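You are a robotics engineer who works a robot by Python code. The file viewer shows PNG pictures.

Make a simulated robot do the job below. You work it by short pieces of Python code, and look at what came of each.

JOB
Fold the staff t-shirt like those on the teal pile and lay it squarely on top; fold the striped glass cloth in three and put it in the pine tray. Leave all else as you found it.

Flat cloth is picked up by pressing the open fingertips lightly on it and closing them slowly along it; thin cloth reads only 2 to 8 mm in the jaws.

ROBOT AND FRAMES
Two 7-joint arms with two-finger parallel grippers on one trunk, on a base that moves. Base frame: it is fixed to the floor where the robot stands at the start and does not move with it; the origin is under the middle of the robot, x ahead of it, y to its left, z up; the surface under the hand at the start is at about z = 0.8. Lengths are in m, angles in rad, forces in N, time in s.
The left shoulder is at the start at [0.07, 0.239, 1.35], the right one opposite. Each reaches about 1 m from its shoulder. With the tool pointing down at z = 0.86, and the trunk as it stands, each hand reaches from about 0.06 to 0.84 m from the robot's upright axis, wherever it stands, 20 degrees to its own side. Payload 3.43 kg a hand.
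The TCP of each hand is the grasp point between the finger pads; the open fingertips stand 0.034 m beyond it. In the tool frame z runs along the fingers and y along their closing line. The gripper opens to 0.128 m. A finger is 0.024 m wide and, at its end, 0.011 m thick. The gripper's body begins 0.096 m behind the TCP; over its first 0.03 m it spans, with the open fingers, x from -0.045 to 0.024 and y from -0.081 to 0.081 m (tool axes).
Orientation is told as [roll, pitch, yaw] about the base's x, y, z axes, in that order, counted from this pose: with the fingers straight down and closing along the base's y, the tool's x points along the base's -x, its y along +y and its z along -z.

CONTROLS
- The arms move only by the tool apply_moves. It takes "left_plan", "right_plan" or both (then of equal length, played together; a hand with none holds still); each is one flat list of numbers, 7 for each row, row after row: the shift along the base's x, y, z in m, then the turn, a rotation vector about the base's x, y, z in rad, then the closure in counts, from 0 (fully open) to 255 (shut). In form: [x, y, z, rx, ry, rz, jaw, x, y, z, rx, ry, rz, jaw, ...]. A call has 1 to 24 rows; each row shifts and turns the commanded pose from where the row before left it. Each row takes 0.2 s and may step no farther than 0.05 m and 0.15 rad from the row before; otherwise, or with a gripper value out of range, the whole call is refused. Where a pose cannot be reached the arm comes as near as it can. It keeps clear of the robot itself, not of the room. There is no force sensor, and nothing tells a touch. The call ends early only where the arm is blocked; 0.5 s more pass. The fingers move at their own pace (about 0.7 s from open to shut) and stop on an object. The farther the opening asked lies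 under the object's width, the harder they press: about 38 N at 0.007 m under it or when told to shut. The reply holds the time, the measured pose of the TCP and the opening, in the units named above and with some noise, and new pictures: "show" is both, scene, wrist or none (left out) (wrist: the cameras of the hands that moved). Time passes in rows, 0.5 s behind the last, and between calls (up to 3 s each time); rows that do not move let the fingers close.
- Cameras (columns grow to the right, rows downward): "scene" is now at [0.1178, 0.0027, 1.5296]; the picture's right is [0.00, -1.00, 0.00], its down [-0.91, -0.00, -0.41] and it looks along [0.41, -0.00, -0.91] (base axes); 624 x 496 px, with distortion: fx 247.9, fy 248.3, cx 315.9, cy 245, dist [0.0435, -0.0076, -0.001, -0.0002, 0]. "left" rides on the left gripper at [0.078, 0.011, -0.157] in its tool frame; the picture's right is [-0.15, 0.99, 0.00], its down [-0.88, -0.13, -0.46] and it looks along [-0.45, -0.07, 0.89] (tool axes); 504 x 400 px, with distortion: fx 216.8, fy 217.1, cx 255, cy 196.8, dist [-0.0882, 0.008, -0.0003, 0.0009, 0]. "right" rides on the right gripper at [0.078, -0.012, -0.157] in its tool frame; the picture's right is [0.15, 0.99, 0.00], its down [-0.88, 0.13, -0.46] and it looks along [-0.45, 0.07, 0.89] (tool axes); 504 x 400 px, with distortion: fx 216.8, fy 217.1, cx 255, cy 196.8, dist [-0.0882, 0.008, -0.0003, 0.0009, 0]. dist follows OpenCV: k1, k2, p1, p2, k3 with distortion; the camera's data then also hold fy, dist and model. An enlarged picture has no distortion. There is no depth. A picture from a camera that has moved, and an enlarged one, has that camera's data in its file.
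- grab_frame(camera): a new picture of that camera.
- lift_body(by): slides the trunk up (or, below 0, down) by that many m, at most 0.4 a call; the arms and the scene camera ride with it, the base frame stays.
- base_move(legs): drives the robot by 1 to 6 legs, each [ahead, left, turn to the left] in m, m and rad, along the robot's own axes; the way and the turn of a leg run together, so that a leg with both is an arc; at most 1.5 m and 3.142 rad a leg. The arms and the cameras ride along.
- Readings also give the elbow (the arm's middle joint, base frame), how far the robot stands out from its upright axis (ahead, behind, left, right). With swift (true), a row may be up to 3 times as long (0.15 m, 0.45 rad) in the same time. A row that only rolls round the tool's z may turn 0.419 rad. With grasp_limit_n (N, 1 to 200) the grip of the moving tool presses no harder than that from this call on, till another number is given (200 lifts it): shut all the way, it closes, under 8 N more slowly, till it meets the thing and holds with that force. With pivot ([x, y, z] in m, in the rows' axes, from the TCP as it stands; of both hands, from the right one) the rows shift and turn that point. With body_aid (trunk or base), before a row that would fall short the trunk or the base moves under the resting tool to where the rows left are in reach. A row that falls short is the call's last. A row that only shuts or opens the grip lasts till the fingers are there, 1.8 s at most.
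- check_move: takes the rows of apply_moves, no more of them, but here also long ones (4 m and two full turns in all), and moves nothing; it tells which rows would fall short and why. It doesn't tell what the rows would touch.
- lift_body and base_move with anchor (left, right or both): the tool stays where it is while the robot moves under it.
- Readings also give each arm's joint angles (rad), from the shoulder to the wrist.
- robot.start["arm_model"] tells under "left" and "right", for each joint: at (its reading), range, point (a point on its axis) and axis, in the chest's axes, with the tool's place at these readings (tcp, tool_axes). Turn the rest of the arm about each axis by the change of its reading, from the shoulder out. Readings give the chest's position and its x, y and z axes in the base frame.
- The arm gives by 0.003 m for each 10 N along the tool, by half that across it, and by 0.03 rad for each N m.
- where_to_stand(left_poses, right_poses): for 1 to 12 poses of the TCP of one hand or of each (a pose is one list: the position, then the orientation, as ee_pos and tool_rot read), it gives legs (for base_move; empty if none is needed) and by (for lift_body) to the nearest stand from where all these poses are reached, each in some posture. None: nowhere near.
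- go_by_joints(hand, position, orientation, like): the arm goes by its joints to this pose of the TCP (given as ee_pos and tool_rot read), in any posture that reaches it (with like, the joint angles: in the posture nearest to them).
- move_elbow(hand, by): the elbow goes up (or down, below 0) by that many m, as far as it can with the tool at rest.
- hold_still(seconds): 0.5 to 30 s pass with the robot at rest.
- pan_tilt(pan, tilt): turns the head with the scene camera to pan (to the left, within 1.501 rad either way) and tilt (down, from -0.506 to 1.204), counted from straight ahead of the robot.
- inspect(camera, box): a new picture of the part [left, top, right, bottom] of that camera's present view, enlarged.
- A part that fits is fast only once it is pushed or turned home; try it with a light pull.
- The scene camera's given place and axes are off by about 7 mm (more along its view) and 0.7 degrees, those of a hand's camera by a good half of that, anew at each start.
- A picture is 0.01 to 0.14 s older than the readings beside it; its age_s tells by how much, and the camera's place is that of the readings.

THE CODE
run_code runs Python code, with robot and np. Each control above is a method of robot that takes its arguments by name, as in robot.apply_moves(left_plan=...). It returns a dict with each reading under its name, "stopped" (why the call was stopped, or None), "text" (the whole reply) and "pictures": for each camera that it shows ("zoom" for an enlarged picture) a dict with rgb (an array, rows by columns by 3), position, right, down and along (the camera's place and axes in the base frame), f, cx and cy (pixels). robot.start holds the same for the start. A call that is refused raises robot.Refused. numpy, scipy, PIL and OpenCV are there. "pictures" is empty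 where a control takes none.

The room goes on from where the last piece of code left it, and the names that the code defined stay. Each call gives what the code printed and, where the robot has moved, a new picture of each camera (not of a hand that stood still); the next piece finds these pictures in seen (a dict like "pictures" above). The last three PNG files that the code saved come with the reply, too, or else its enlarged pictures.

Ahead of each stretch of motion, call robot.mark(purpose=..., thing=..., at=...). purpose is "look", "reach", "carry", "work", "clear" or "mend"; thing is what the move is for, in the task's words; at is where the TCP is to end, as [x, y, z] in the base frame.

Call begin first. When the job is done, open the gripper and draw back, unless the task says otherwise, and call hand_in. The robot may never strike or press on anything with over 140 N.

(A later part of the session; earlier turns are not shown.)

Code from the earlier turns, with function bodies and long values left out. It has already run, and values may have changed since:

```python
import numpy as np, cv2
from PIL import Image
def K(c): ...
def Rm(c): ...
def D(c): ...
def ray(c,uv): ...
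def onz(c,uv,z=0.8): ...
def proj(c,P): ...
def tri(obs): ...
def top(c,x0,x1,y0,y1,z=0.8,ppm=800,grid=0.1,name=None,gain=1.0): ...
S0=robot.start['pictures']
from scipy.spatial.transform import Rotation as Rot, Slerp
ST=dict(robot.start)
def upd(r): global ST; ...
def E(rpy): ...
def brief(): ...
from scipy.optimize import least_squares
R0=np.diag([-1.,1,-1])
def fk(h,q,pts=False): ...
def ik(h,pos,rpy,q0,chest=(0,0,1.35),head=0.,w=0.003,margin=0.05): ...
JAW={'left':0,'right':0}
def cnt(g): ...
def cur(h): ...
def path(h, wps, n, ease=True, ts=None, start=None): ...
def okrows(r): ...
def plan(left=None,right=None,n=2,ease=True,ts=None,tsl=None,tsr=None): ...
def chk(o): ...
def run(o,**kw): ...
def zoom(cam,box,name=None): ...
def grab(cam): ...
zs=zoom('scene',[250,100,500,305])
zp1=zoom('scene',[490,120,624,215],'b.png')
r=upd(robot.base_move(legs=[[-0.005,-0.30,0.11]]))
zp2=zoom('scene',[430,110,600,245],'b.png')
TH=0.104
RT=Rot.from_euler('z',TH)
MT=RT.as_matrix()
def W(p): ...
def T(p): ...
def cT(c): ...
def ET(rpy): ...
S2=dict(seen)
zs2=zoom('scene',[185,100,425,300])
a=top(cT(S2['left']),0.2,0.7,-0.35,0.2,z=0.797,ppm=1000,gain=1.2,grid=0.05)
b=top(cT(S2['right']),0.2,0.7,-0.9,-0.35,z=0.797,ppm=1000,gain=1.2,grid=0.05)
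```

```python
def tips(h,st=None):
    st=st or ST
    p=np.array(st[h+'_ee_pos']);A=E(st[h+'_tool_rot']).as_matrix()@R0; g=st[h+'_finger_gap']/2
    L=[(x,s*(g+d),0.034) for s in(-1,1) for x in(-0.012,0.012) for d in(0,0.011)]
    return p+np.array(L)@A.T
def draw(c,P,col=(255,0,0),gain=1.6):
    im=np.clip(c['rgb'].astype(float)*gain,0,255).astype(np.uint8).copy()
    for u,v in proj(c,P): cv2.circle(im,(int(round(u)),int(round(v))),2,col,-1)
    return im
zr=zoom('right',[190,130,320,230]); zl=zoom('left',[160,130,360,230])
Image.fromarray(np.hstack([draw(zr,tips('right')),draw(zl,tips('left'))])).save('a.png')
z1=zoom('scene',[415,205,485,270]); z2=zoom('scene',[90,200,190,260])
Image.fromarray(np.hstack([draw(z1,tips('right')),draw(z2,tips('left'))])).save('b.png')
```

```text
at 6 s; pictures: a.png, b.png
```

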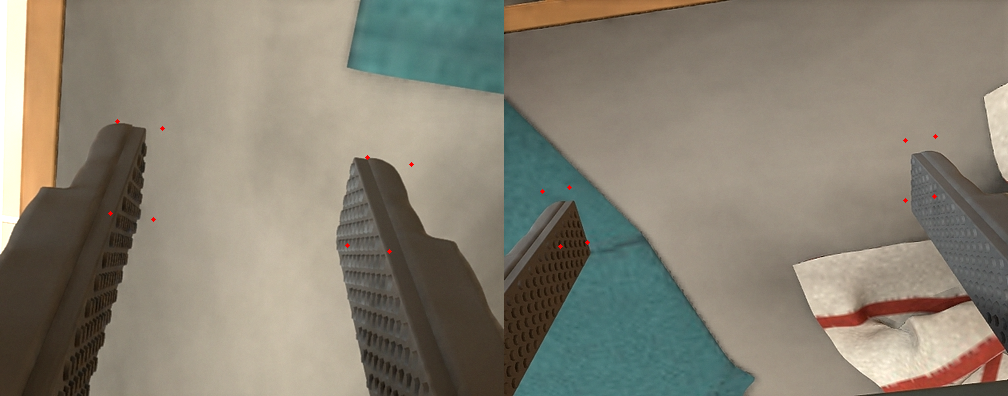

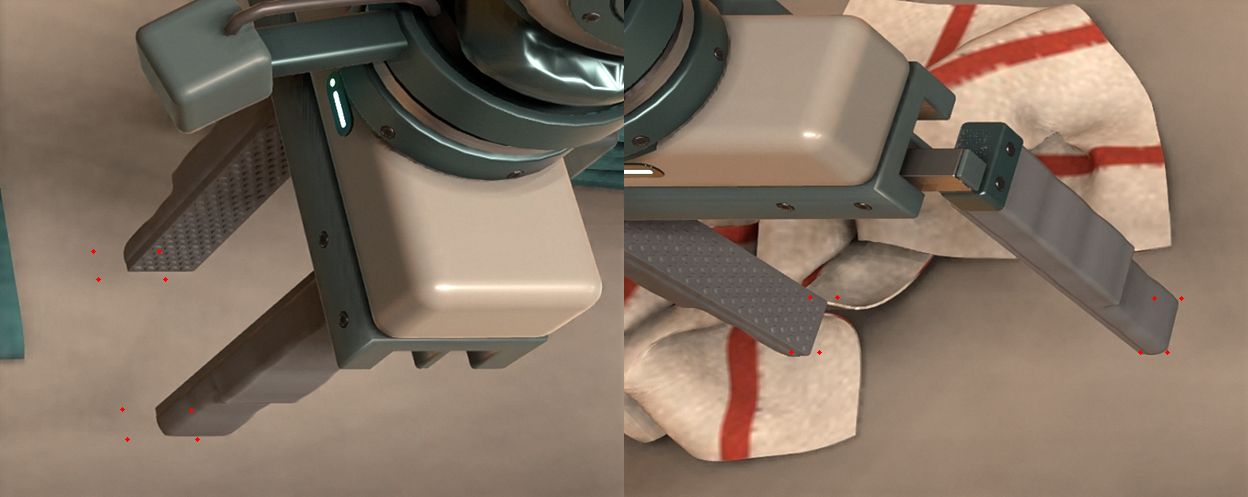

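```python
zl2=zoom('left',[50,85,170,205]); z3=zoom('scene',[190,195,300,300]); zr2=zoom('right',[260,110,504,230])
def up(c,g=1.5): return np.clip(c['rgb']*float(g),0,255).astype(np.uint8)
def subpix(c,pts,w=6):
    g=cv2.cvtColor(c['rgb'],cv2.COLOR_RGB2LAB)[:,:,1].astype(np.float32)
    p=np.array(pts,np.float32).reshape(-1,1,2); return cv2.cornerSubPix(g,p,(w,w),(-1,-1),(3,30,0.01)).reshape(-1,2)
Image.fromarray(up(zl2)).save('a.png');Image.fromarray(up(z3)).save('b.png');Image.fromarray(up(zs2)).save('c.png')
```

```text
at 6 s; pictures: a.png, b.png, c.png
```

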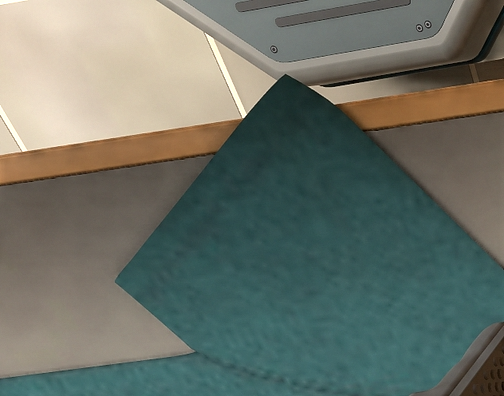

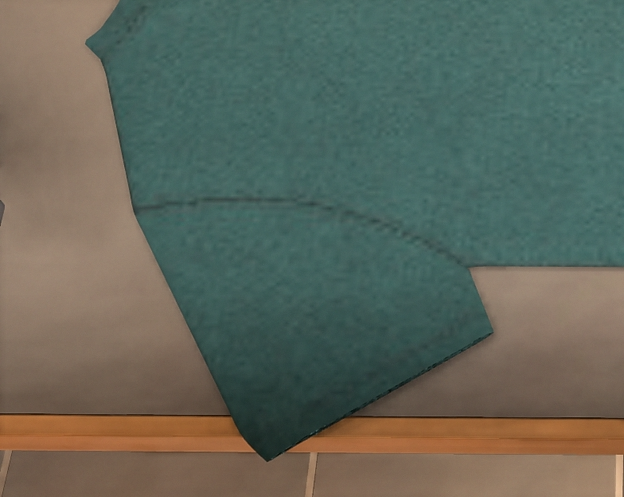

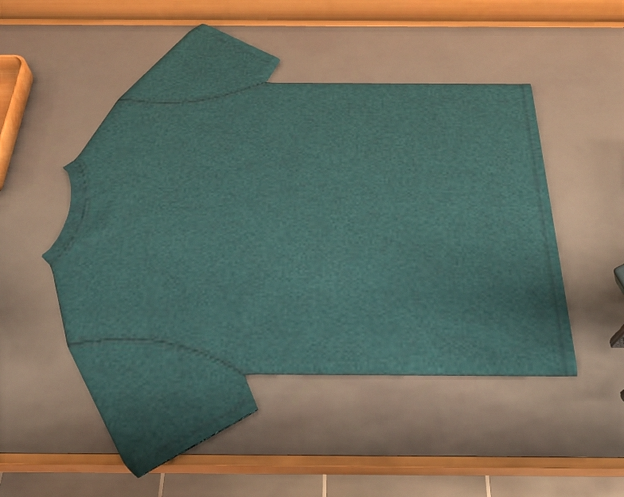

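```python
CAL={k:np.zeros(6) for k in('scene','left','right')}
def fix(c,cam,x=None):
    x=CAL[cam] if x is None else x
    R=Rm(c); d=dict(c); d['position']=np.array(c['position'])+x[:3]@R
    R2=Rot.from_rotvec(x[3:]).as_matrix()@R
    d['right'],d['down'],d['along']=R2
    return d
def near(c,P,uv): return P[np.argmin(np.linalg.norm(proj(c,P)-uv,axis=1))]
tr,tl=tips('right'),tips('left')
known=[('right',zr,near(zr,tr,(162,128)),(146,128)),('right',zr,near(zr,tr,(367,157)),(355,157)),
 ('left',zl,near(zl,tl,(65,187)),(69,199)),('left',zl,near(zl,tl,(401,140)),(407,151)),
 ('scene',z1,near(z1,tr,(98,279)),(127,271)),('scene',z1,near(z1,tr,(165,279)),(194,271)),
 ('scene',z2,near(z2,tl,(195,352)),(185,357)),('scene',z2,near(z2,tl,(213,298)),(204,302))]
com=[[('left',zl2,(115,281)),('scene',z3,(493,332)),('right',S0['right'],(167,24)),('scene',zs,proj(zs,[[0.374,-0.165,0.797]])[0])],
 [('left',zl2,(195,352)),('scene',z3,(469,266)),('right',S0['right'],(183,58)),('scene',zs,proj(zs,[[0.418,-0.140,0.797]])[0])],
 [('left',zl,(251,378)),('scene',z3,(85,42)),('right',S0['right'],(339,169)),('scene',zs,proj(zs,[[0.562,0.170,0.797]])[0])],
 [('right',zr,(347,67)),('scene',z1,(24,358)),('scene',zs,proj(zs,[[0.463,-0.561,0.797]])[0])],
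 [('left',zl,(289,265)),('scene',z2,(547,246)),('right',S0['right'],(373,117)),('left',S0['left'],(133,204)),('scene',zs,proj(zs,[[0.458,0.200,0.797]])[0])],
 [('scene',zs2,(530,84)),('scene',zs,proj(zs,[[0.965,-0.508,0.797]])[0])],
 [('scene',zs2,(280,60)),('scene',zs,proj(zs,[[0.976,-0.102,0.797]])[0])]]
P0=np.array([onz(o[0][1],[o[0][2]],0.797)[0,:2] for o in com])
def res(v):
    X={k:v[6*i:6*i+6] for i,k in enumerate(('scene','left','right'))}; z=v[18]; P=v[19:].reshape(-1,2); r=[]
    def e(cam,c,p,uv,s):
        f=fix(c,cam,X[cam]); d=ray(f,[uv])[0]; q=p-f['position']; return (q-d*(q@d))/s
    for cam,c,p,uv in known: r+=list(e(cam,c,p,uv,0.001 if cam!='scene' else 0.0015))
    for o,p in zip(com,P):
        for cam,c,uv in o: r+=list(e(cam,c,np.r_[p,z],uv,0.0017))
    r+=list(X['scene']/np.array([.004,.004,.007,.008,.008,.008]))
    for k in('left','right'): r+=list(X[k]/np.array([.003,.003,.004,.005,.005,.005]))
    return np.array(r)
s=least_squares(res,np.r_[np.zeros(18),0.797,P0.ravel()])
print(np.round(s.x[:18].reshape(3,6),4),s.x[18],np.sqrt(np.linalg.inv(s.jac.T@s.jac)[18,18]),np.abs(s.fun).max(),np.sqrt(np.mean(s.fun**2)))
for i,k in enumerate(('scene','left','right')): CAL[k]=s.x[6*i:6*i+6]
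ZT=s.x[18]
print(T(np.c_[s.x[19:].reshape(-1,2),np.full(len(com),ZT)]))
def C(c,cam='scene'): return cT(fix(c,cam))
print(onz(C(zs2),[(138,477),(67,344),(42,256),(64,167),(121,99),(203,24),(280,60),(265,83),(530,84),(577,376),(300,455),(300,28)],ZT))
print('pile',tri([(C(zp1),(207,186)),(C(zp2),(158,222))]))
```

```text
[[-0.0039  0.0001  0.0112  0.0016  0.001  -0.006 ]
 [-0.0016 -0.0038  0.0015 -0.0026  0.0006  0.0012]
 [ 0.0026 -0.0003 -0.0002  0.0035 -0.0036 -0.0009]] 0.7981213941458045 0.001883917291014519 1.593704124823256 0.37562681284454547
[[ 0.35292812 -0.19509236  0.79812139]
 [ 0.39926252 -0.17492633  0.79812139]
 [ 0.57413524  0.11218934  0.79812139]
 [ 0.39736138 -0.59092124  0.79812139]
 [ 0.47468086  0.15272219  0.79812139]
 [ 0.89214645 -0.59255273  0.79812139]
 [ 0.94666309 -0.19802032  0.79812139]]
[[ 0.26929176 -0.05922041  0.79812139]
 [ 0.44108419  0.05445386  0.79812139]
 [ 0.57407922  0.11235157  0.79812139]
 [ 0.72809759  0.10989441  0.79812139]
 [ 0.86166823  0.04517991  0.79812139]
 [ 1.02834034 -0.06745229  0.79812139]
 [ 0.94497163 -0.19868584  0.79812139]
 [ 0.89482376 -0.17704125  0.79812139]
 [ 0.89150698 -0.59316239  0.79812139]
 [ 0.39669673 -0.59100821  0.79812139]
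 [ 0.29567606 -0.24791157  0.79812139]
 [ 1.01828274 -0.22888752  0.79812139]]
pile (array([ 0.66864655, -0.80698031,  0.8481253 ]), [0.0001374263643869281, 0.0001374263643872647])
at 6 s; pictures: none, as the robot has not moved
```

```python
def pose(tip,yaw,rx=0.,ry=0.,jaw=None):
    # fingertip point in the table frame; yaw, then lean about the table frame's x and y
    R=RT*Rot.from_rotvec([rx,ry,0])*Rot.from_euler('z',yaw)
    return (W(tip)-0.034*R.apply([0,0,-1]),R,jaw)
def tipT(h):
    p,R=cur(h); return T(p+0.034*R.apply([0,0,-1]))
_path=path
def path(h,wps,n,ease=True,ts=None,start=None):
    r=_path(h,wps,n,ease,ts,start); j=JAW[h]; tgt=r[:,6].copy()
    for i in range(n):
        # hold the jaw unless the step, and what is left of it, are over 3 mm
        if abs(tgt[i]-j)>=8: j=tgt[i] if not(0<abs(tgt[-1]-tgt[i])<8) else tgt[-1]
        r[i,6]=j
    return r
def tb():
    for h in('left','right'):
        e=(RT.inv()*cur(h)[1]).as_euler('xyz')
        print(h,'tipT',np.round(tipT(h),4),'rpyT',np.round(e,3),'gap',ST[h+'_finger_gap'],'q',np.round(ST[h+'_joint angles'],2))
    b=ST['robot x, y, heading']; print('baseT',np.round(T([b[0],b[1],0])[:2],3),round(b[2]-TH,3),'chest z',ST['chest position'][2],'t',ST['clock'])
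gL=np.array([0.331,-0.055]); d45=np.array([1,1])/np.sqrt(2)
gR=np.array([0.397,-0.591])+d45*(0.009+0.024)
L=[pose([0.345,0.0,0.89],-1.1,jaw=cnt(0.05)),pose([*gL,0.812],-np.pi/2)]
Rr=[pose([0.405,-0.575,0.86],-1.05),pose([*gR,0.812],-np.pi/4)]
o=plan(L,Rr,ts=[0.65,1]); t=chk(o)
if 'short' not in t:
    robot.mark(purpose='reach',thing='staff t-shirt, near sleeve and hem corner',at=list(L[-1][0]))
    run(o); tb()
```

```text
14 rows: every row is in reach
left tipT [ 0.3296 -0.0534  0.8117] rpyT [ 0.000e+00 -1.000e-03 -1.569e+00] gap 0.0501 q [ 0.32  0.84 -0.95  2.28  0.74 -1.69 -0.45]
right tipT [ 0.42   -0.5682  0.813 ] rpyT [-0.002  0.005 -0.785] gap 0.05 q [ 0.8   0.92 -1.39  2.07 -2.18  1.4  -1.2 ]
baseT [-0.019 -0.306] 0.003 chest z 1.3509 t 10.3
at 10 s; pictures: scene, right, left
```

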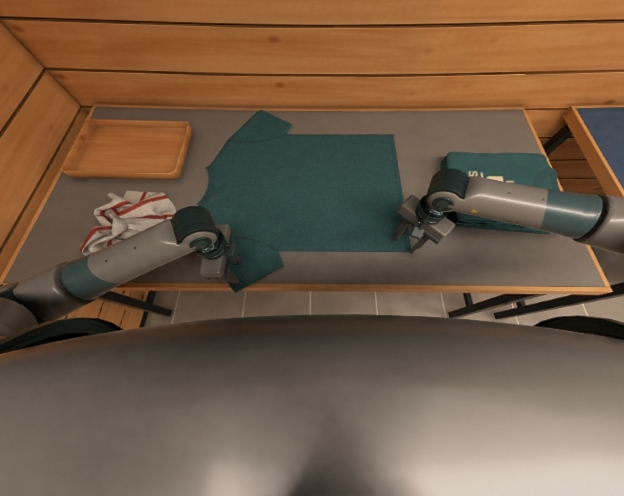

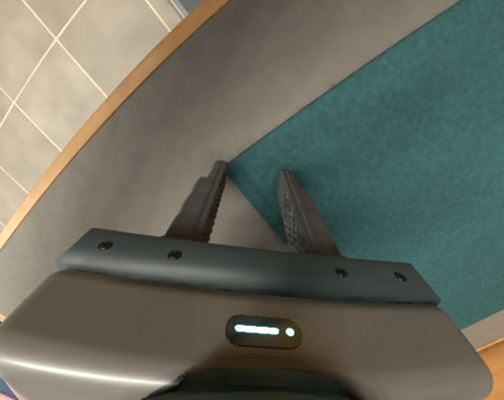

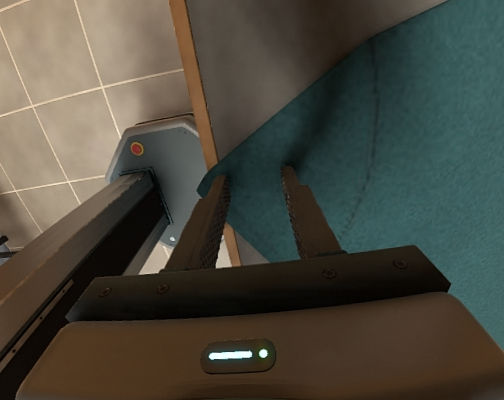

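```python
def wz(h,name=None,box=(175,105,335,232)):
    z=zoom(h,box); return z
def foot(h,z=None):
    P=T(tips(h)); P[:,2]=ZT if z is None else z; return P
za=wz('left'); zb=wz('right')
Image.fromarray(np.hstack([draw(C(za,'left'),foot('left')),draw(C(zb,'right'),foot('right'))])).save('a.png')
print(tri([(C(seen['right'],'right'),(229,162)),(C(zr,'right'),(347,67)),(C(z1),(24,358))]))
```

```text
(array([ 0.39648607, -0.58667539,  0.79979643]), [0.007491331157586577, 0.003913862335498382, 0.0036579092538501627])
at 10 s; pictures: a.png
```

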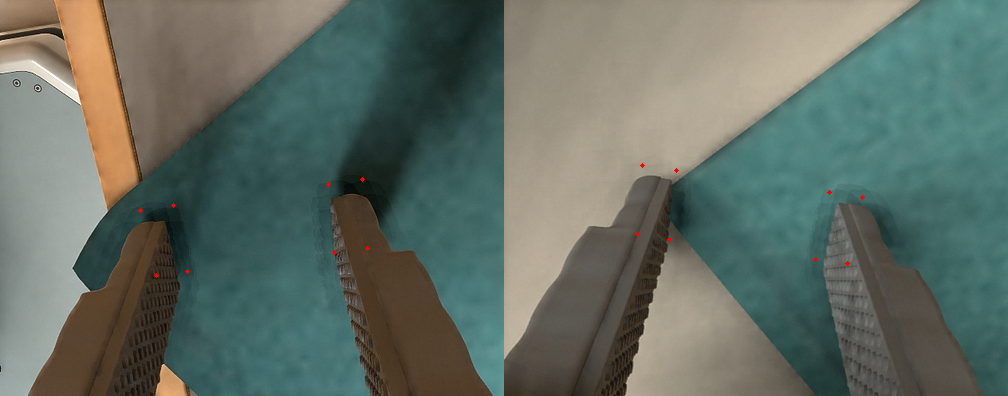

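```python
def rows(h,deltas,jaws=None):
    return np.array([np.r_[W(d),0,0,0,(JAW[h] if jaws is None else jaws[i])] for i,d in enumerate(deltas)])
o={'left':rows('left',[[0.001,-0.001,-0.008],[0,0,-0.005],[0,0,-0.003]]),'right':rows('right',[[0.001,0.001,-0.009],[0,0,-0.005],[0,0,-0.003]])}
run(o); tb()
za=wz('left'); zb=wz('right')
Image.fromarray(np.hstack([up(za,1.6),up(zb,1.4)])).save('a.png')
```

```text
left tipT [ 0.3304 -0.0551  0.8022] rpyT [ 0.003  0.    -1.568] gap 0.0501 q [ 0.31  0.83 -0.96  2.26  0.72 -1.67 -0.46]
right tipT [ 0.4223 -0.5682  0.8019] rpyT [ 0.002  0.002 -0.785] gap 0.0497 q [ 0.79  0.91 -1.4   2.04 -2.2   1.38 -1.21]
baseT [-0.019 -0.306] 0.003 chest z 1.3505 t 11.1
at 11 s; pictures: scene, right, left, a.png
```

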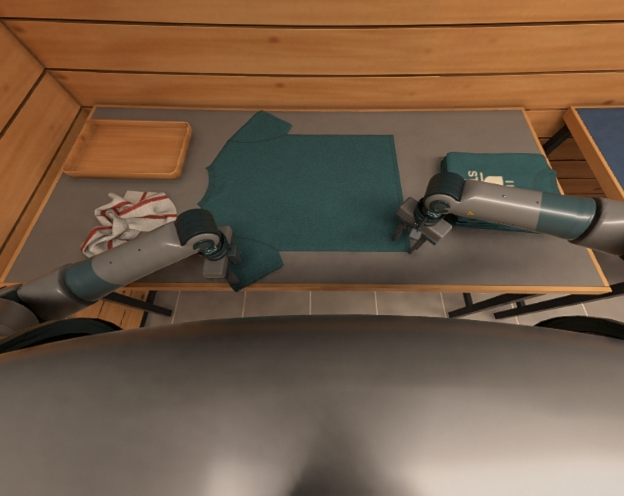

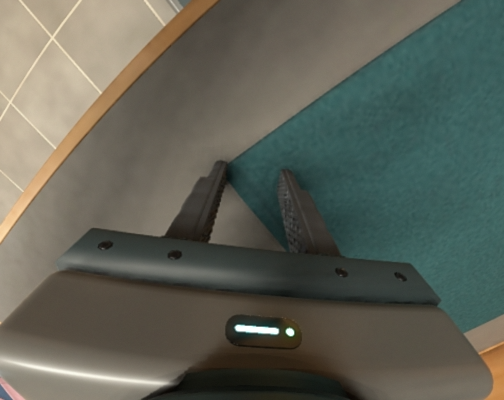

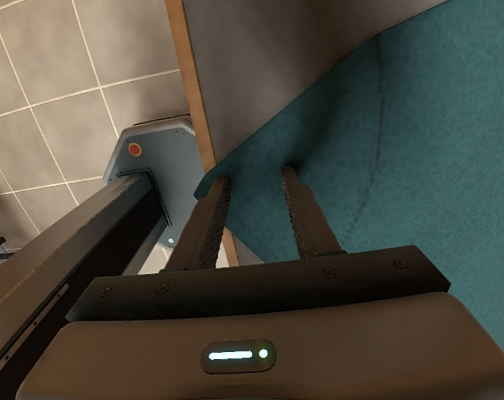

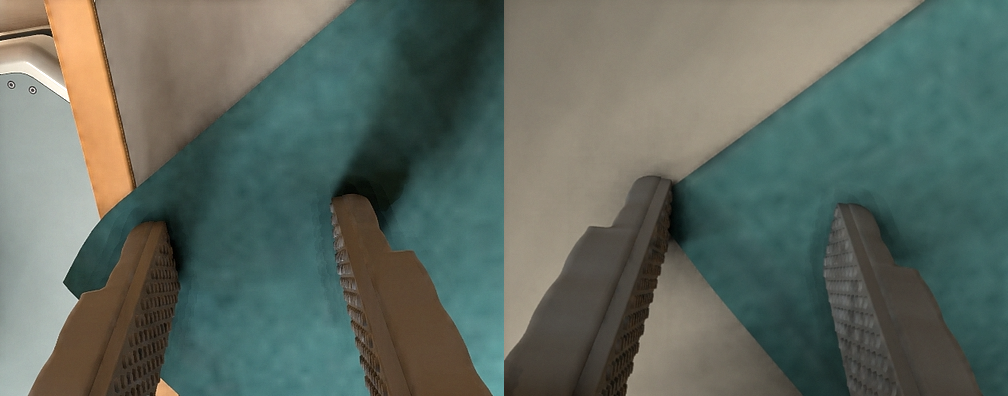

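```python
ZT=0.802
def closing(h,dirv,g0,g1,n,dz0=0.):
    gs=np.linspace(g0,g1,n+1)[1:]; st=(g0-g1)/n/2
    D_=[[dirv[0]*st,dirv[1]*st,dz0 if i==0 else 0] for i in range(n)]
    return rows(h,D_,[round(cnt(g)) for g in gs])
robot.mark(purpose='reach',thing='staff t-shirt, pinch near sleeve and hem corner',at=list(cur('left')[0]))
o={'left':closing('left',[1,0],0.05,0.026,4,0.003),'right':closing('right',d45,0.05,0.026,4,0.003)}
run(o); tb()
za=wz('left'); zb=wz('right')
Image.fromarray(np.hstack([up(za,1.6),up(zb,1.4)])).save('a.png')
```

```text
left tipT [ 0.344  -0.0551  0.8013] rpyT [-2.000e-03 -1.000e-03 -1.571e+00] gap 0.0252 q [ 0.33  0.82 -0.95  2.23  0.74 -1.67 -0.48]
right tipT [ 0.4306 -0.5591  0.8028] rpyT [ 0.008  0.    -0.783] gap 0.0256 q [ 0.8   0.88 -1.39  2.02 -2.19  1.39 -1.21]
baseT [-0.019 -0.305] 0.003 chest z 1.3508 t 12.9
at 13 s; pictures: scene, right, left, a.png
```

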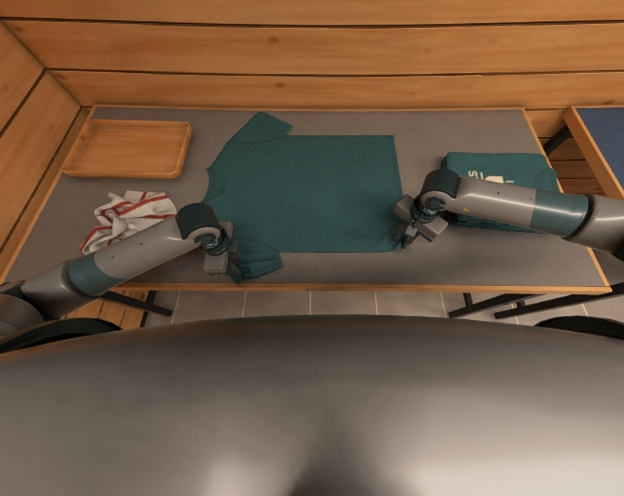

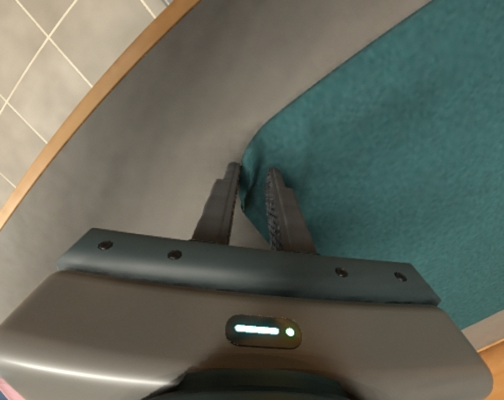

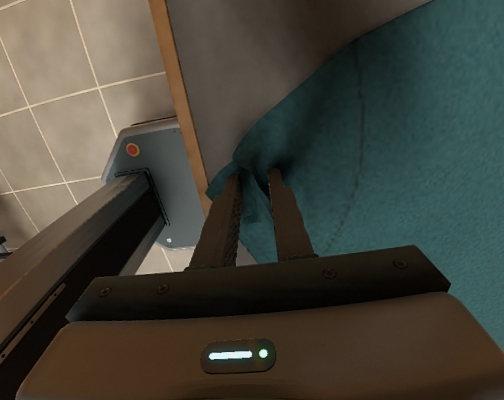

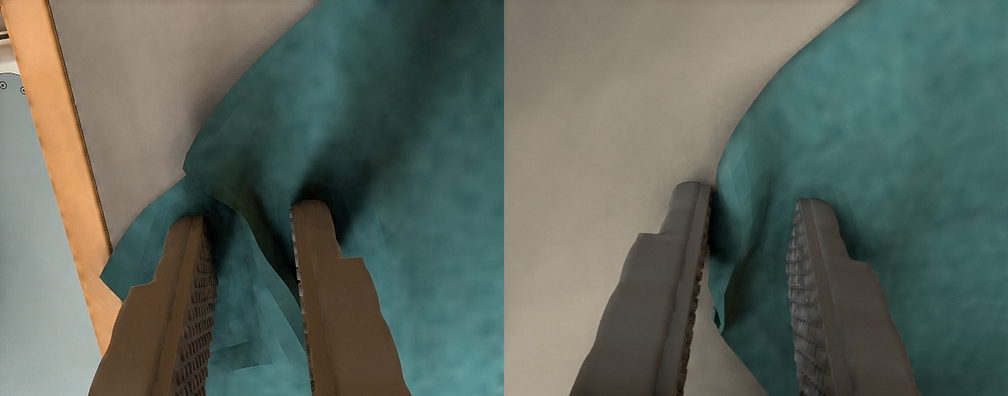

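```python
o={'left':closing('left',[1,0],0.026,0.0,4),'right':closing('right',d45,0.026,0.0,4)}
for h in o: o[h]=np.vstack([o[h],[0,0,0,0,0,0,255]])
run(o); tb()
za=wz('left'); zb=wz('right')
Image.fromarray(np.hstack([up(za,1.6),up(zb,1.4)])).save('a.png')
z=zoom('scene',[185,100,445,300]); top(C(z),0.2,1.1,-0.7,0.2,z=ZT,ppm=900,name='b.png',gain=1.5);
```

```text
left tipT [ 0.354  -0.0556  0.8015] rpyT [-0.006 -0.004 -1.572] gap 0.0035 q [ 0.36  0.81 -0.95  2.2   0.76 -1.67 -0.49]
right tipT [ 0.4374 -0.5506  0.8027] rpyT [ 0.003  0.    -0.783] gap 0.0037 q [ 0.81  0.86 -1.39  2.   -2.18  1.4  -1.21]
baseT [-0.019 -0.306] 0.003 chest z 1.3508 t 14.2
at 14 s; pictures: scene, right, left, a.png, b.png
```

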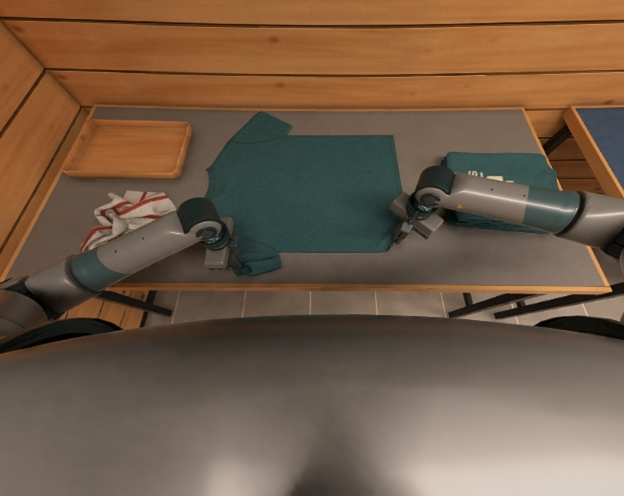

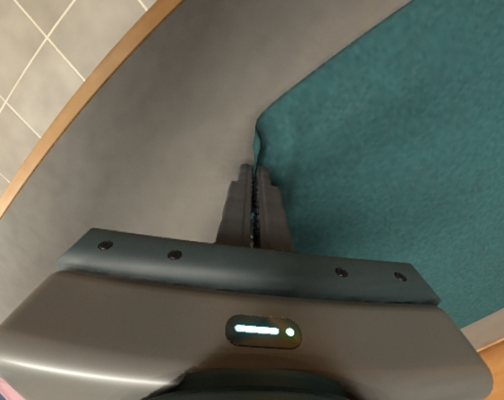

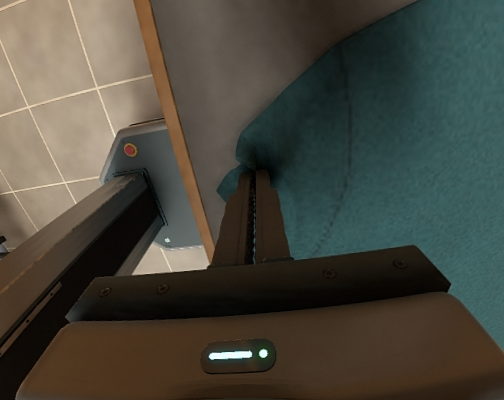

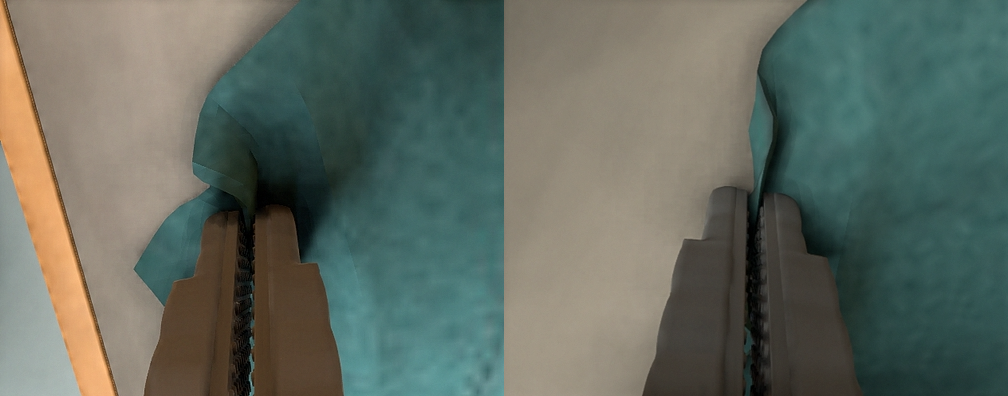

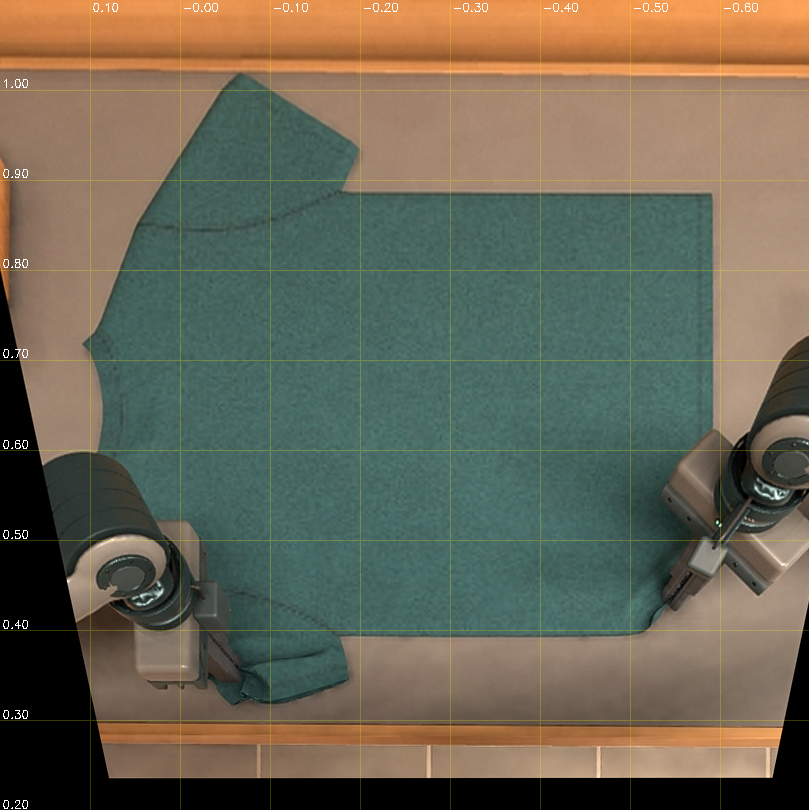

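```python
def arcw(p0,p1,h,yaw0,yaw1,lean0,lean1,k=8):
    p0=np.array(p0,float);p1=np.array(p1,float);w=[]
    for i in range(1,k+1):
        f=i/k; ph=np.pi*f; s=(1-np.cos(ph))/2
        p=p0+(p1-p0)*s; p[2]+=h*np.sin(ph)
        l=np.array(lean0)+(np.array(lean1)-np.array(lean0))*f
        w.append(pose(p,yaw0+(yaw1-yaw0)*f,l[0],l[1]))
    return w
L=arcw(tipT('left'),[0.635,-0.055,ZT+0.035],0.115,-np.pi/2,-np.pi/2,(0,0),(0,0.2))
Rr=arcw(tipT('right'),[0.555,-0.552,ZT+0.028],0.06,-np.pi/4,-np.pi/4,(0,0),(0,0.5))
o=plan(L,Rr,n=18,ts=np.arange(1,9)/8); t=chk(o)
if 'short' not in t:
    robot.mark(purpose='work',thing='staff t-shirt, fold near side in',at=list(L[-1][0]))
    run(o); tb()
    z=zoom('scene',[185,100,445,300],'a.png'); top(C(z),0.2,1.1,-0.7,0.2,z=ZT,ppm=900,name='b.png',gain=1.5)
```

```text
18 rows: every row is in reach
left tipT [ 0.6371 -0.0532  0.8354] rpyT [-0.187  0.    -1.571] gap 0.0035 q [ 1.02  0.48 -1.18  1.15  1.18 -1.62 -0.97]
right tipT [ 0.5556 -0.5509  0.8255] rpyT [-0.368  0.345 -0.857] gap 0.0032 q [ 1.05  0.49 -1.36  1.09 -1.68  1.73 -1.76]
baseT [-0.019 -0.306] 0.003 chest z 1.35 t 18.5
at 18 s; pictures: scene, right, left, a.png, b.png
```

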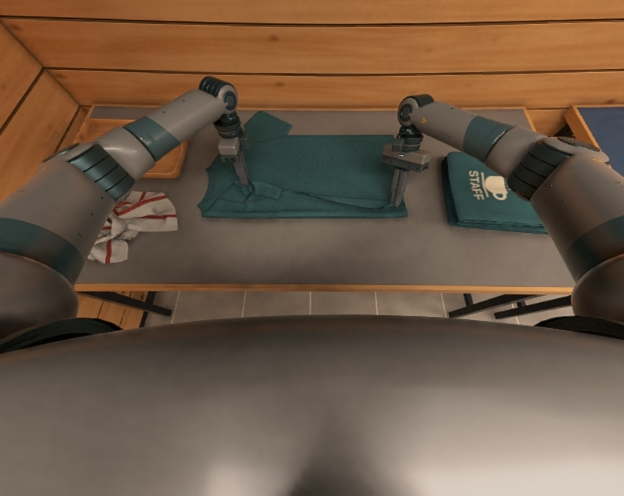

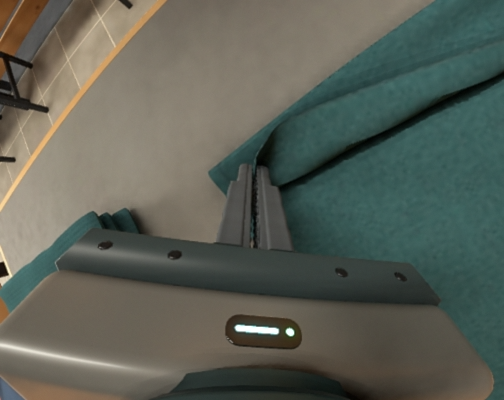

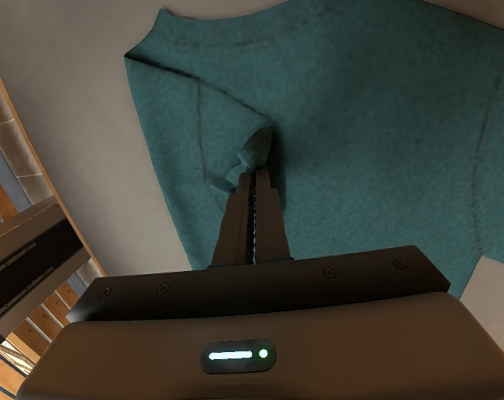

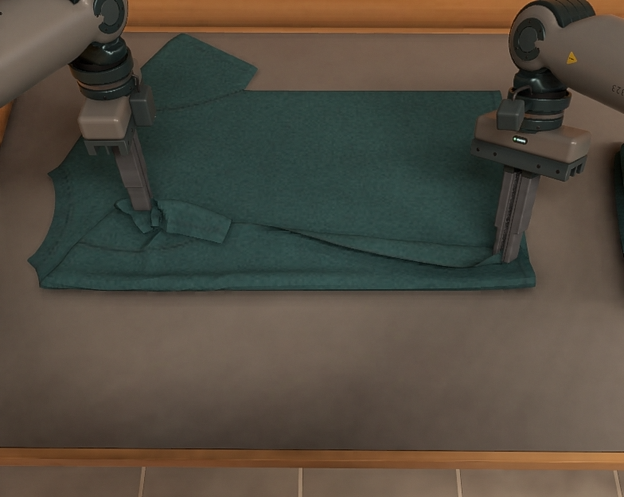

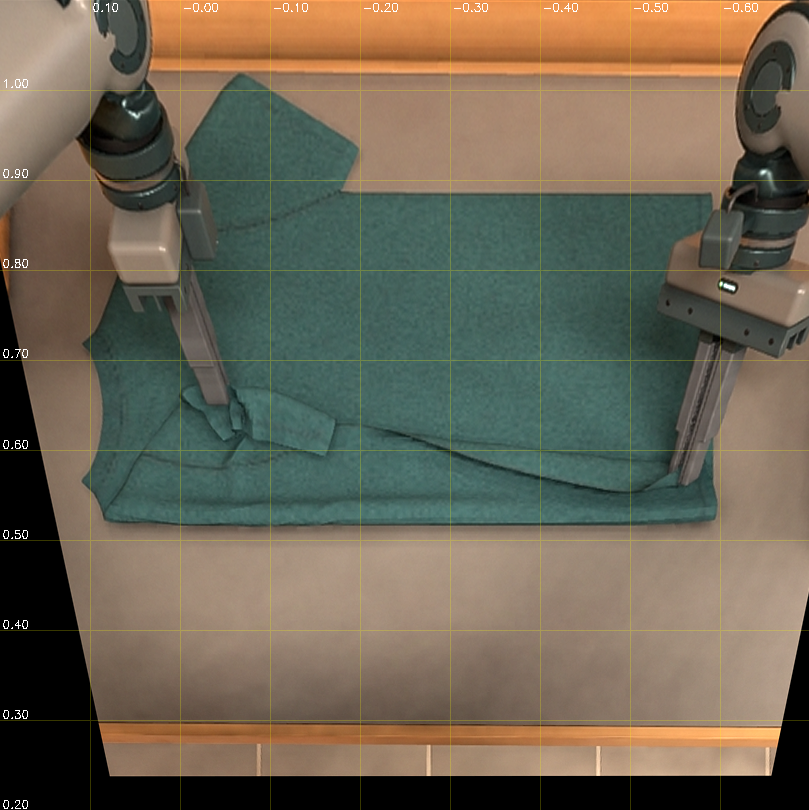

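```python
zp3=zoom('scene',[435,140,565,243],'a.png')
print('S of print',tri([(C(zp1),(207,186)),(C(zp2),(158,222))]))
top(C(zp3),0.4,0.85,-1.15,-0.65,z=0.852,ppm=1400,gain=1.5,grid=0.05,name='b.png')
za=wz('left',box=(100,0,360,230)); zb=wz('right',box=(170,60,420,260))
Image.fromarray(np.hstack([up(za,1.6),up(zb,1.4)])).save('c.png')
```

```text
S of print (array([ 0.66864655, -0.80698031,  0.8481253 ]), [0.0001374263643869281, 0.0001374263643872647])
at 18 s; pictures: a.png, b.png, c.png
```

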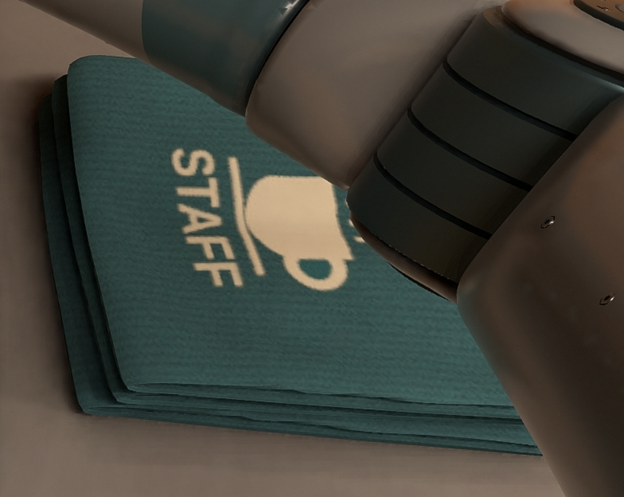

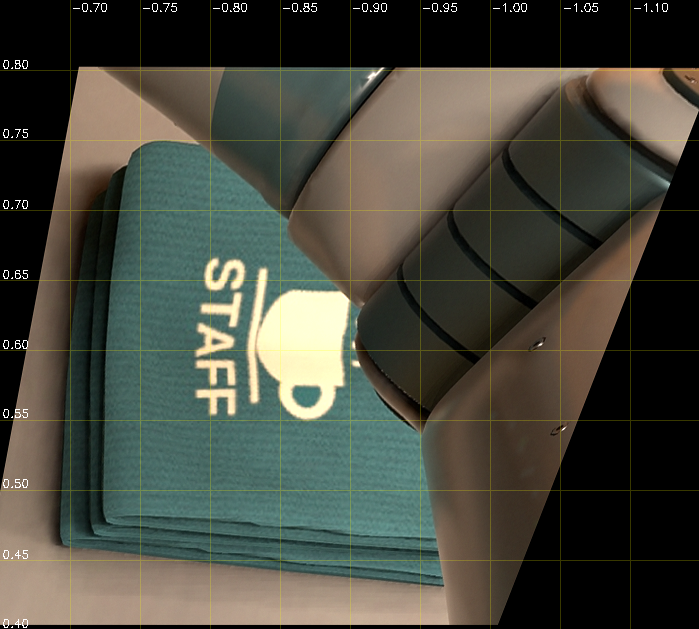

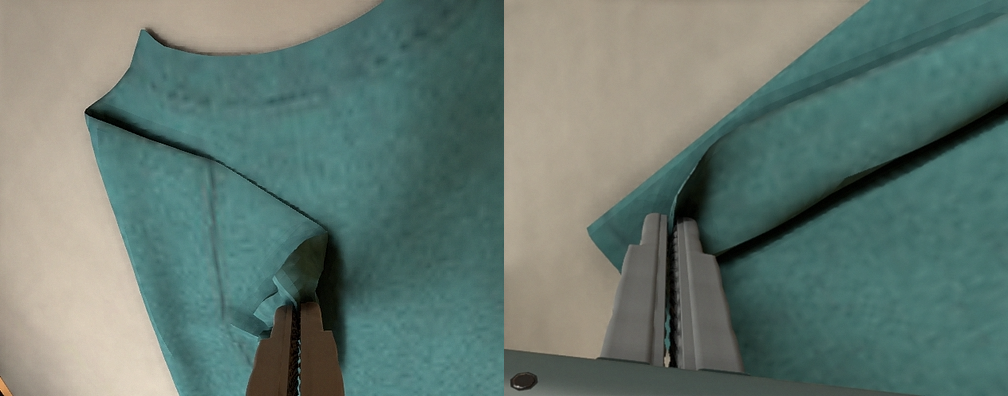

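```python
print(onz(C(za,'left'),[(86,112),(178,395),(141,28),(383,0)],ZT+0.004))
print(onz(C(zb,'right'),[(83,229),(365,0)],ZT+0.005))
print(onz(C(z),[(41,288),(300,290),(535,287),(28,262),(49,173),(498,91),(246,91)],ZT+0.003))
print(tri([(C(za,'left'),(86,112)),(C(z),(41,287))]),tri([(C(zb,'right'),(83,229)),(C(z),(535,286))]))
```

```text
[[ 0.51661783  0.07982694  0.806     ]
 [ 0.50566153 -0.13040427  0.806     ]
 [ 0.56702991  0.10831536  0.806     ]
 [ 0.69062505  0.09338272  0.806     ]]
[[ 0.5192514  -0.59402509  0.807     ]
 [ 0.51380022 -0.40788153  0.807     ]]
[[ 0.51821564  0.07940522  0.805     ]
 [ 0.51493794 -0.27371503  0.805     ]
 [ 0.51947821 -0.59326019  0.805     ]
 [ 0.5597599   0.10516729  0.805     ]
 [ 0.71568128  0.10377587  0.805     ]
 [ 0.8800444  -0.58674494  0.805     ]
 [ 0.88091608 -0.18315227  0.805     ]]
(array([0.51821299, 0.07885742, 0.80772703]), [0.0005406347345497538, 0.0005406347345496683]) (array([ 0.51958623, -0.59302034,  0.80775331]), [0.0006279812147943282, 0.0006279812147943018])
at 18 s; pictures: none, as the robot has not moved
```

```python
robot.mark(purpose='clear',thing='staff t-shirt, near side',at=list(pose([0.67,-0.055,0.91],0)[0]))
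L=[pose([0.633,-0.055,ZT+0.02],-np.pi/2,0,0.22),pose([0.635,-0.055,ZT+0.022],-np.pi/2,0,0.22,cnt(0.035)),pose([0.655,-0.055,ZT+0.055],-np.pi/2,0,0.12,cnt(0.045)),pose([0.67,-0.055,0.90],-np.pi/2,0,0,cnt(0.045))]
Rr=[pose([0.556,-0.552,ZT+0.019],-np.pi/4,0,0.55),pose([0.56,-0.552,ZT+0.023],-np.pi/4,0,0.55,cnt(0.035)),pose([0.595,-0.555,ZT+0.05],-np.pi/4,0,0.42,cnt(0.045)),pose([0.64,-0.56,0.90],-1.1,0,0.1,cnt(0.045))]
o=plan(L,Rr,n=12,ease=False,ts=[2/12,5/12,8/12,1]); t=chk(o)
if 'short' not in t:
    run(o); tb()
    z=zoom('scene',[185,100,445,300],'a.png'); top(C(z),0.2,1.1,-0.7,0.2,z=ZT,ppm=900,name='b.png',gain=1.5)
```

```text
12 rows: every row is in reach
left tipT [ 0.6717 -0.0544  0.8989] rpyT [-0.011  0.004 -1.569] gap 0.0453 q [ 1.08  0.54 -1.17  1.33  1.13 -1.6  -0.87]
right tipT [ 0.64   -0.5605  0.9002] rpyT [-0.092  0.05  -1.097] gap 0.0451 q [ 1.14  0.61 -1.31  1.36 -1.84  1.58 -1.33]
baseT [-0.019 -0.306] 0.003 chest z 1.3503 t 21.4
at 21 s; pictures: scene, right, left, a.png, b.png
```

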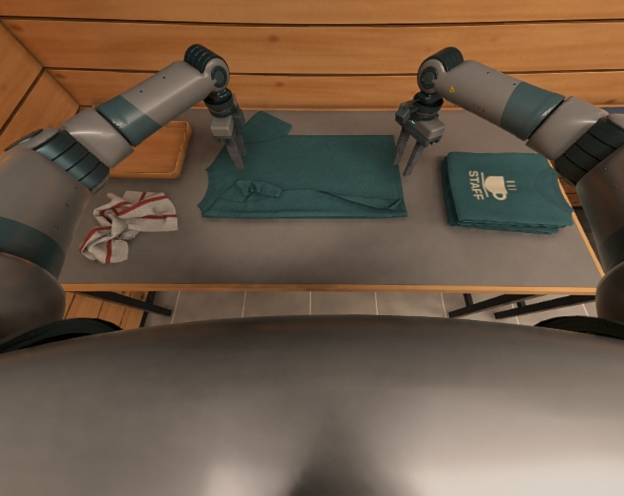

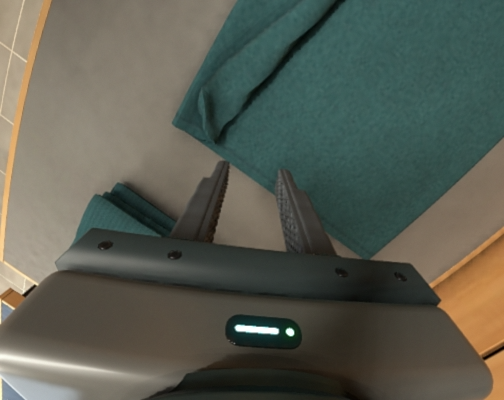

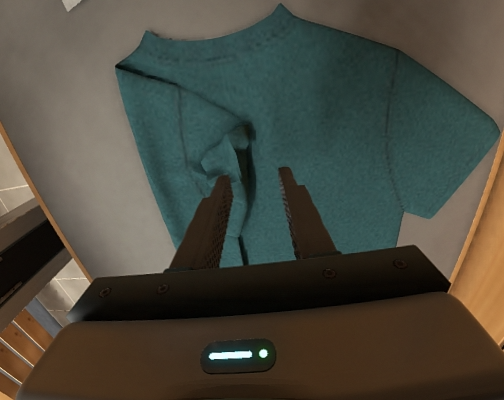

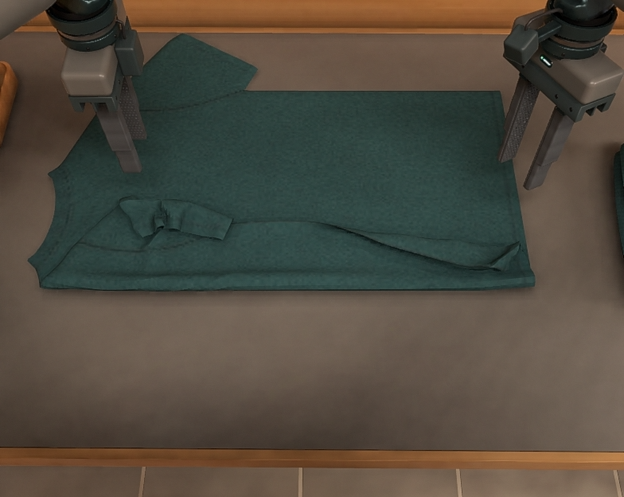

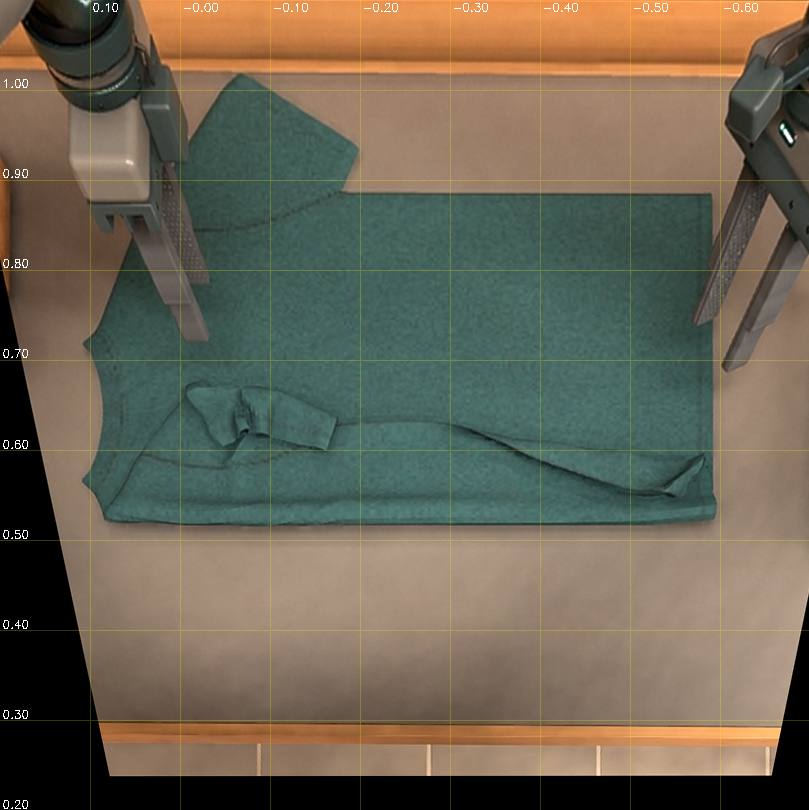

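```python
za=zoom('left',[150,90,300,260]); zb=zoom('right',[160,0,360,160])
Image.fromarray(np.hstack([up(za,1.9),up(zb,1.6)])).save('a.png')
z1=zoom('scene',[210,165,310,225]); z2=zoom('scene',[315,165,415,225])
Image.fromarray(np.hstack([up(z1,1.7),up(z2,1.7)])).save('b.png')
zp3=zoom('scene',[435,140,580,243])
top(C(zp3),0.4,0.85,-1.15,-0.65,z=0.852,ppm=1400,gain=1.5,grid=0.05,name='c.png');
```

```text
at 21 s; pictures: a.png, b.png, c.png
```

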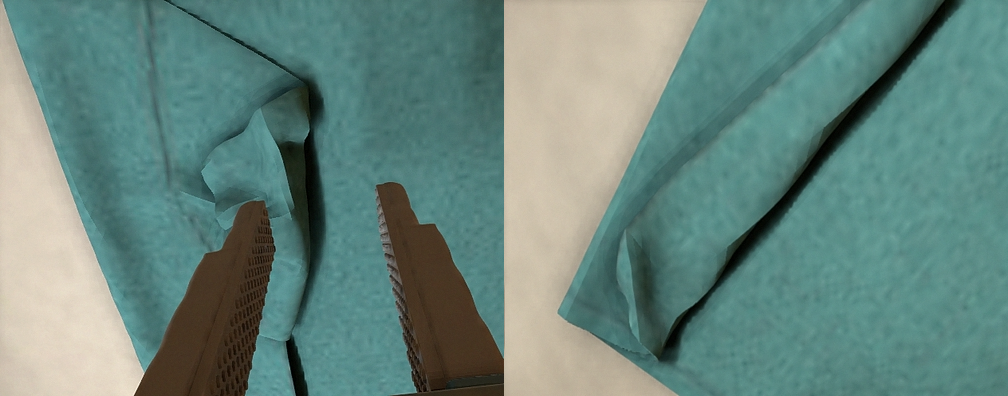

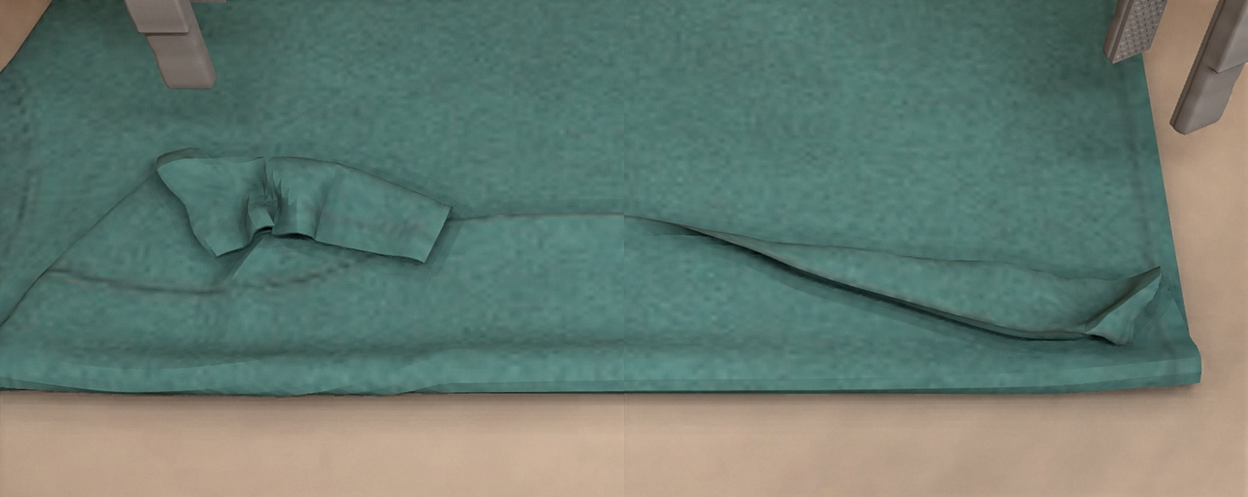

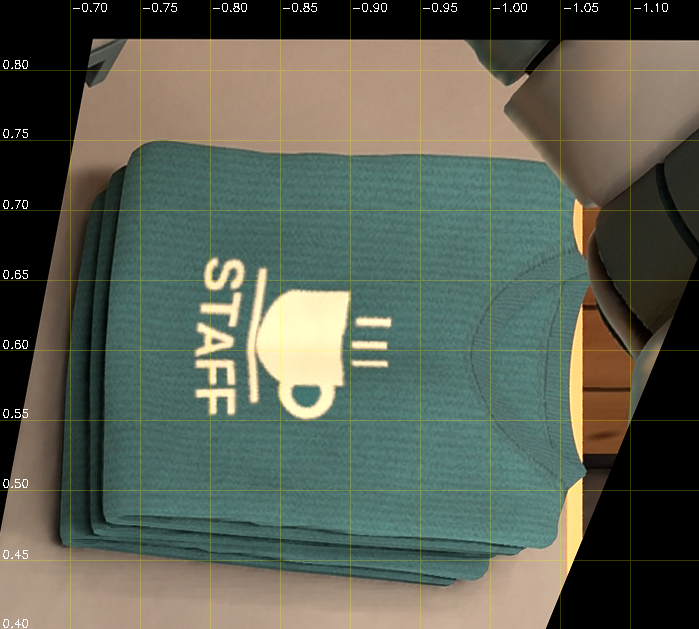

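```python
A=C(za,'left');B=C(zb,'right');Z1=C(z1);Z2=C(z2)
for pa in [(262,108),(305,82),(203,168),(291,340),(215,205)]:
    for pb in [(218,256),(160,165),(190,150),(425,262),(448,207),(268,232),(255,197)]:
        p,e=tri([(A,pa),(Z1,pb)])
        if e[0]<0.003 and 0.795<p[2]<0.86: print('sleeve',pa,pb,np.round(p,3),round(e[0],4))
for pa in [(123,229),(156,360),(128,335),(113,268)]:
    for pb in [(498,343),(536,268),(462,333)]:
        p,e=tri([(B,pa),(Z2,pb)])
        if e[0]<0.004 and 0.795<p[2]<0.86: print('hem',pa,pb,np.round(p,3),round(e[0],4))
a=top(A,0.5,0.72,-0.2,0.05,z=0.815,ppm=2200,gain=1.9,grid=0.05);b=top(Z1,0.5,0.72,-0.2,0.05,z=0.815,ppm=2200,gain=1.9,grid=0.05)
c=top(B,0.5,0.72,-0.62,-0.37,z=0.815,ppm=2200,gain=1.6,grid=0.05);d=top(Z2,0.5,0.72,-0.62,-0.37,z=0.815,ppm=2200,gain=1.9,grid=0.05)
Image.fromarray(np.vstack([np.hstack([a,b]),np.hstack([c,d])[:,:a.shape[1]*2]])).save('a.png')
```

```text
sleeve (262, 108) (160, 165) [ 0.643 -0.018  0.829] 0.0016
sleeve (305, 82) (160, 165) [ 0.665 -0.01   0.803] 0.0008
sleeve (203, 168) (218, 256) [ 0.598 -0.051  0.809] 0.0011
sleeve (291, 340) (448, 207) [ 0.628 -0.177  0.815] 0.0013
hem (123, 229) (462, 333) [ 0.538 -0.528  0.826] 0.001
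hem (156, 360) (536, 268) [ 0.586 -0.578  0.815] 0.0003
hem (128, 335) (536, 268) [ 0.57  -0.568  0.839] 0.0001
hem (113, 268) (498, 343) [ 0.54  -0.55   0.814] 0.0014
at 21 s; pictures: a.png
```

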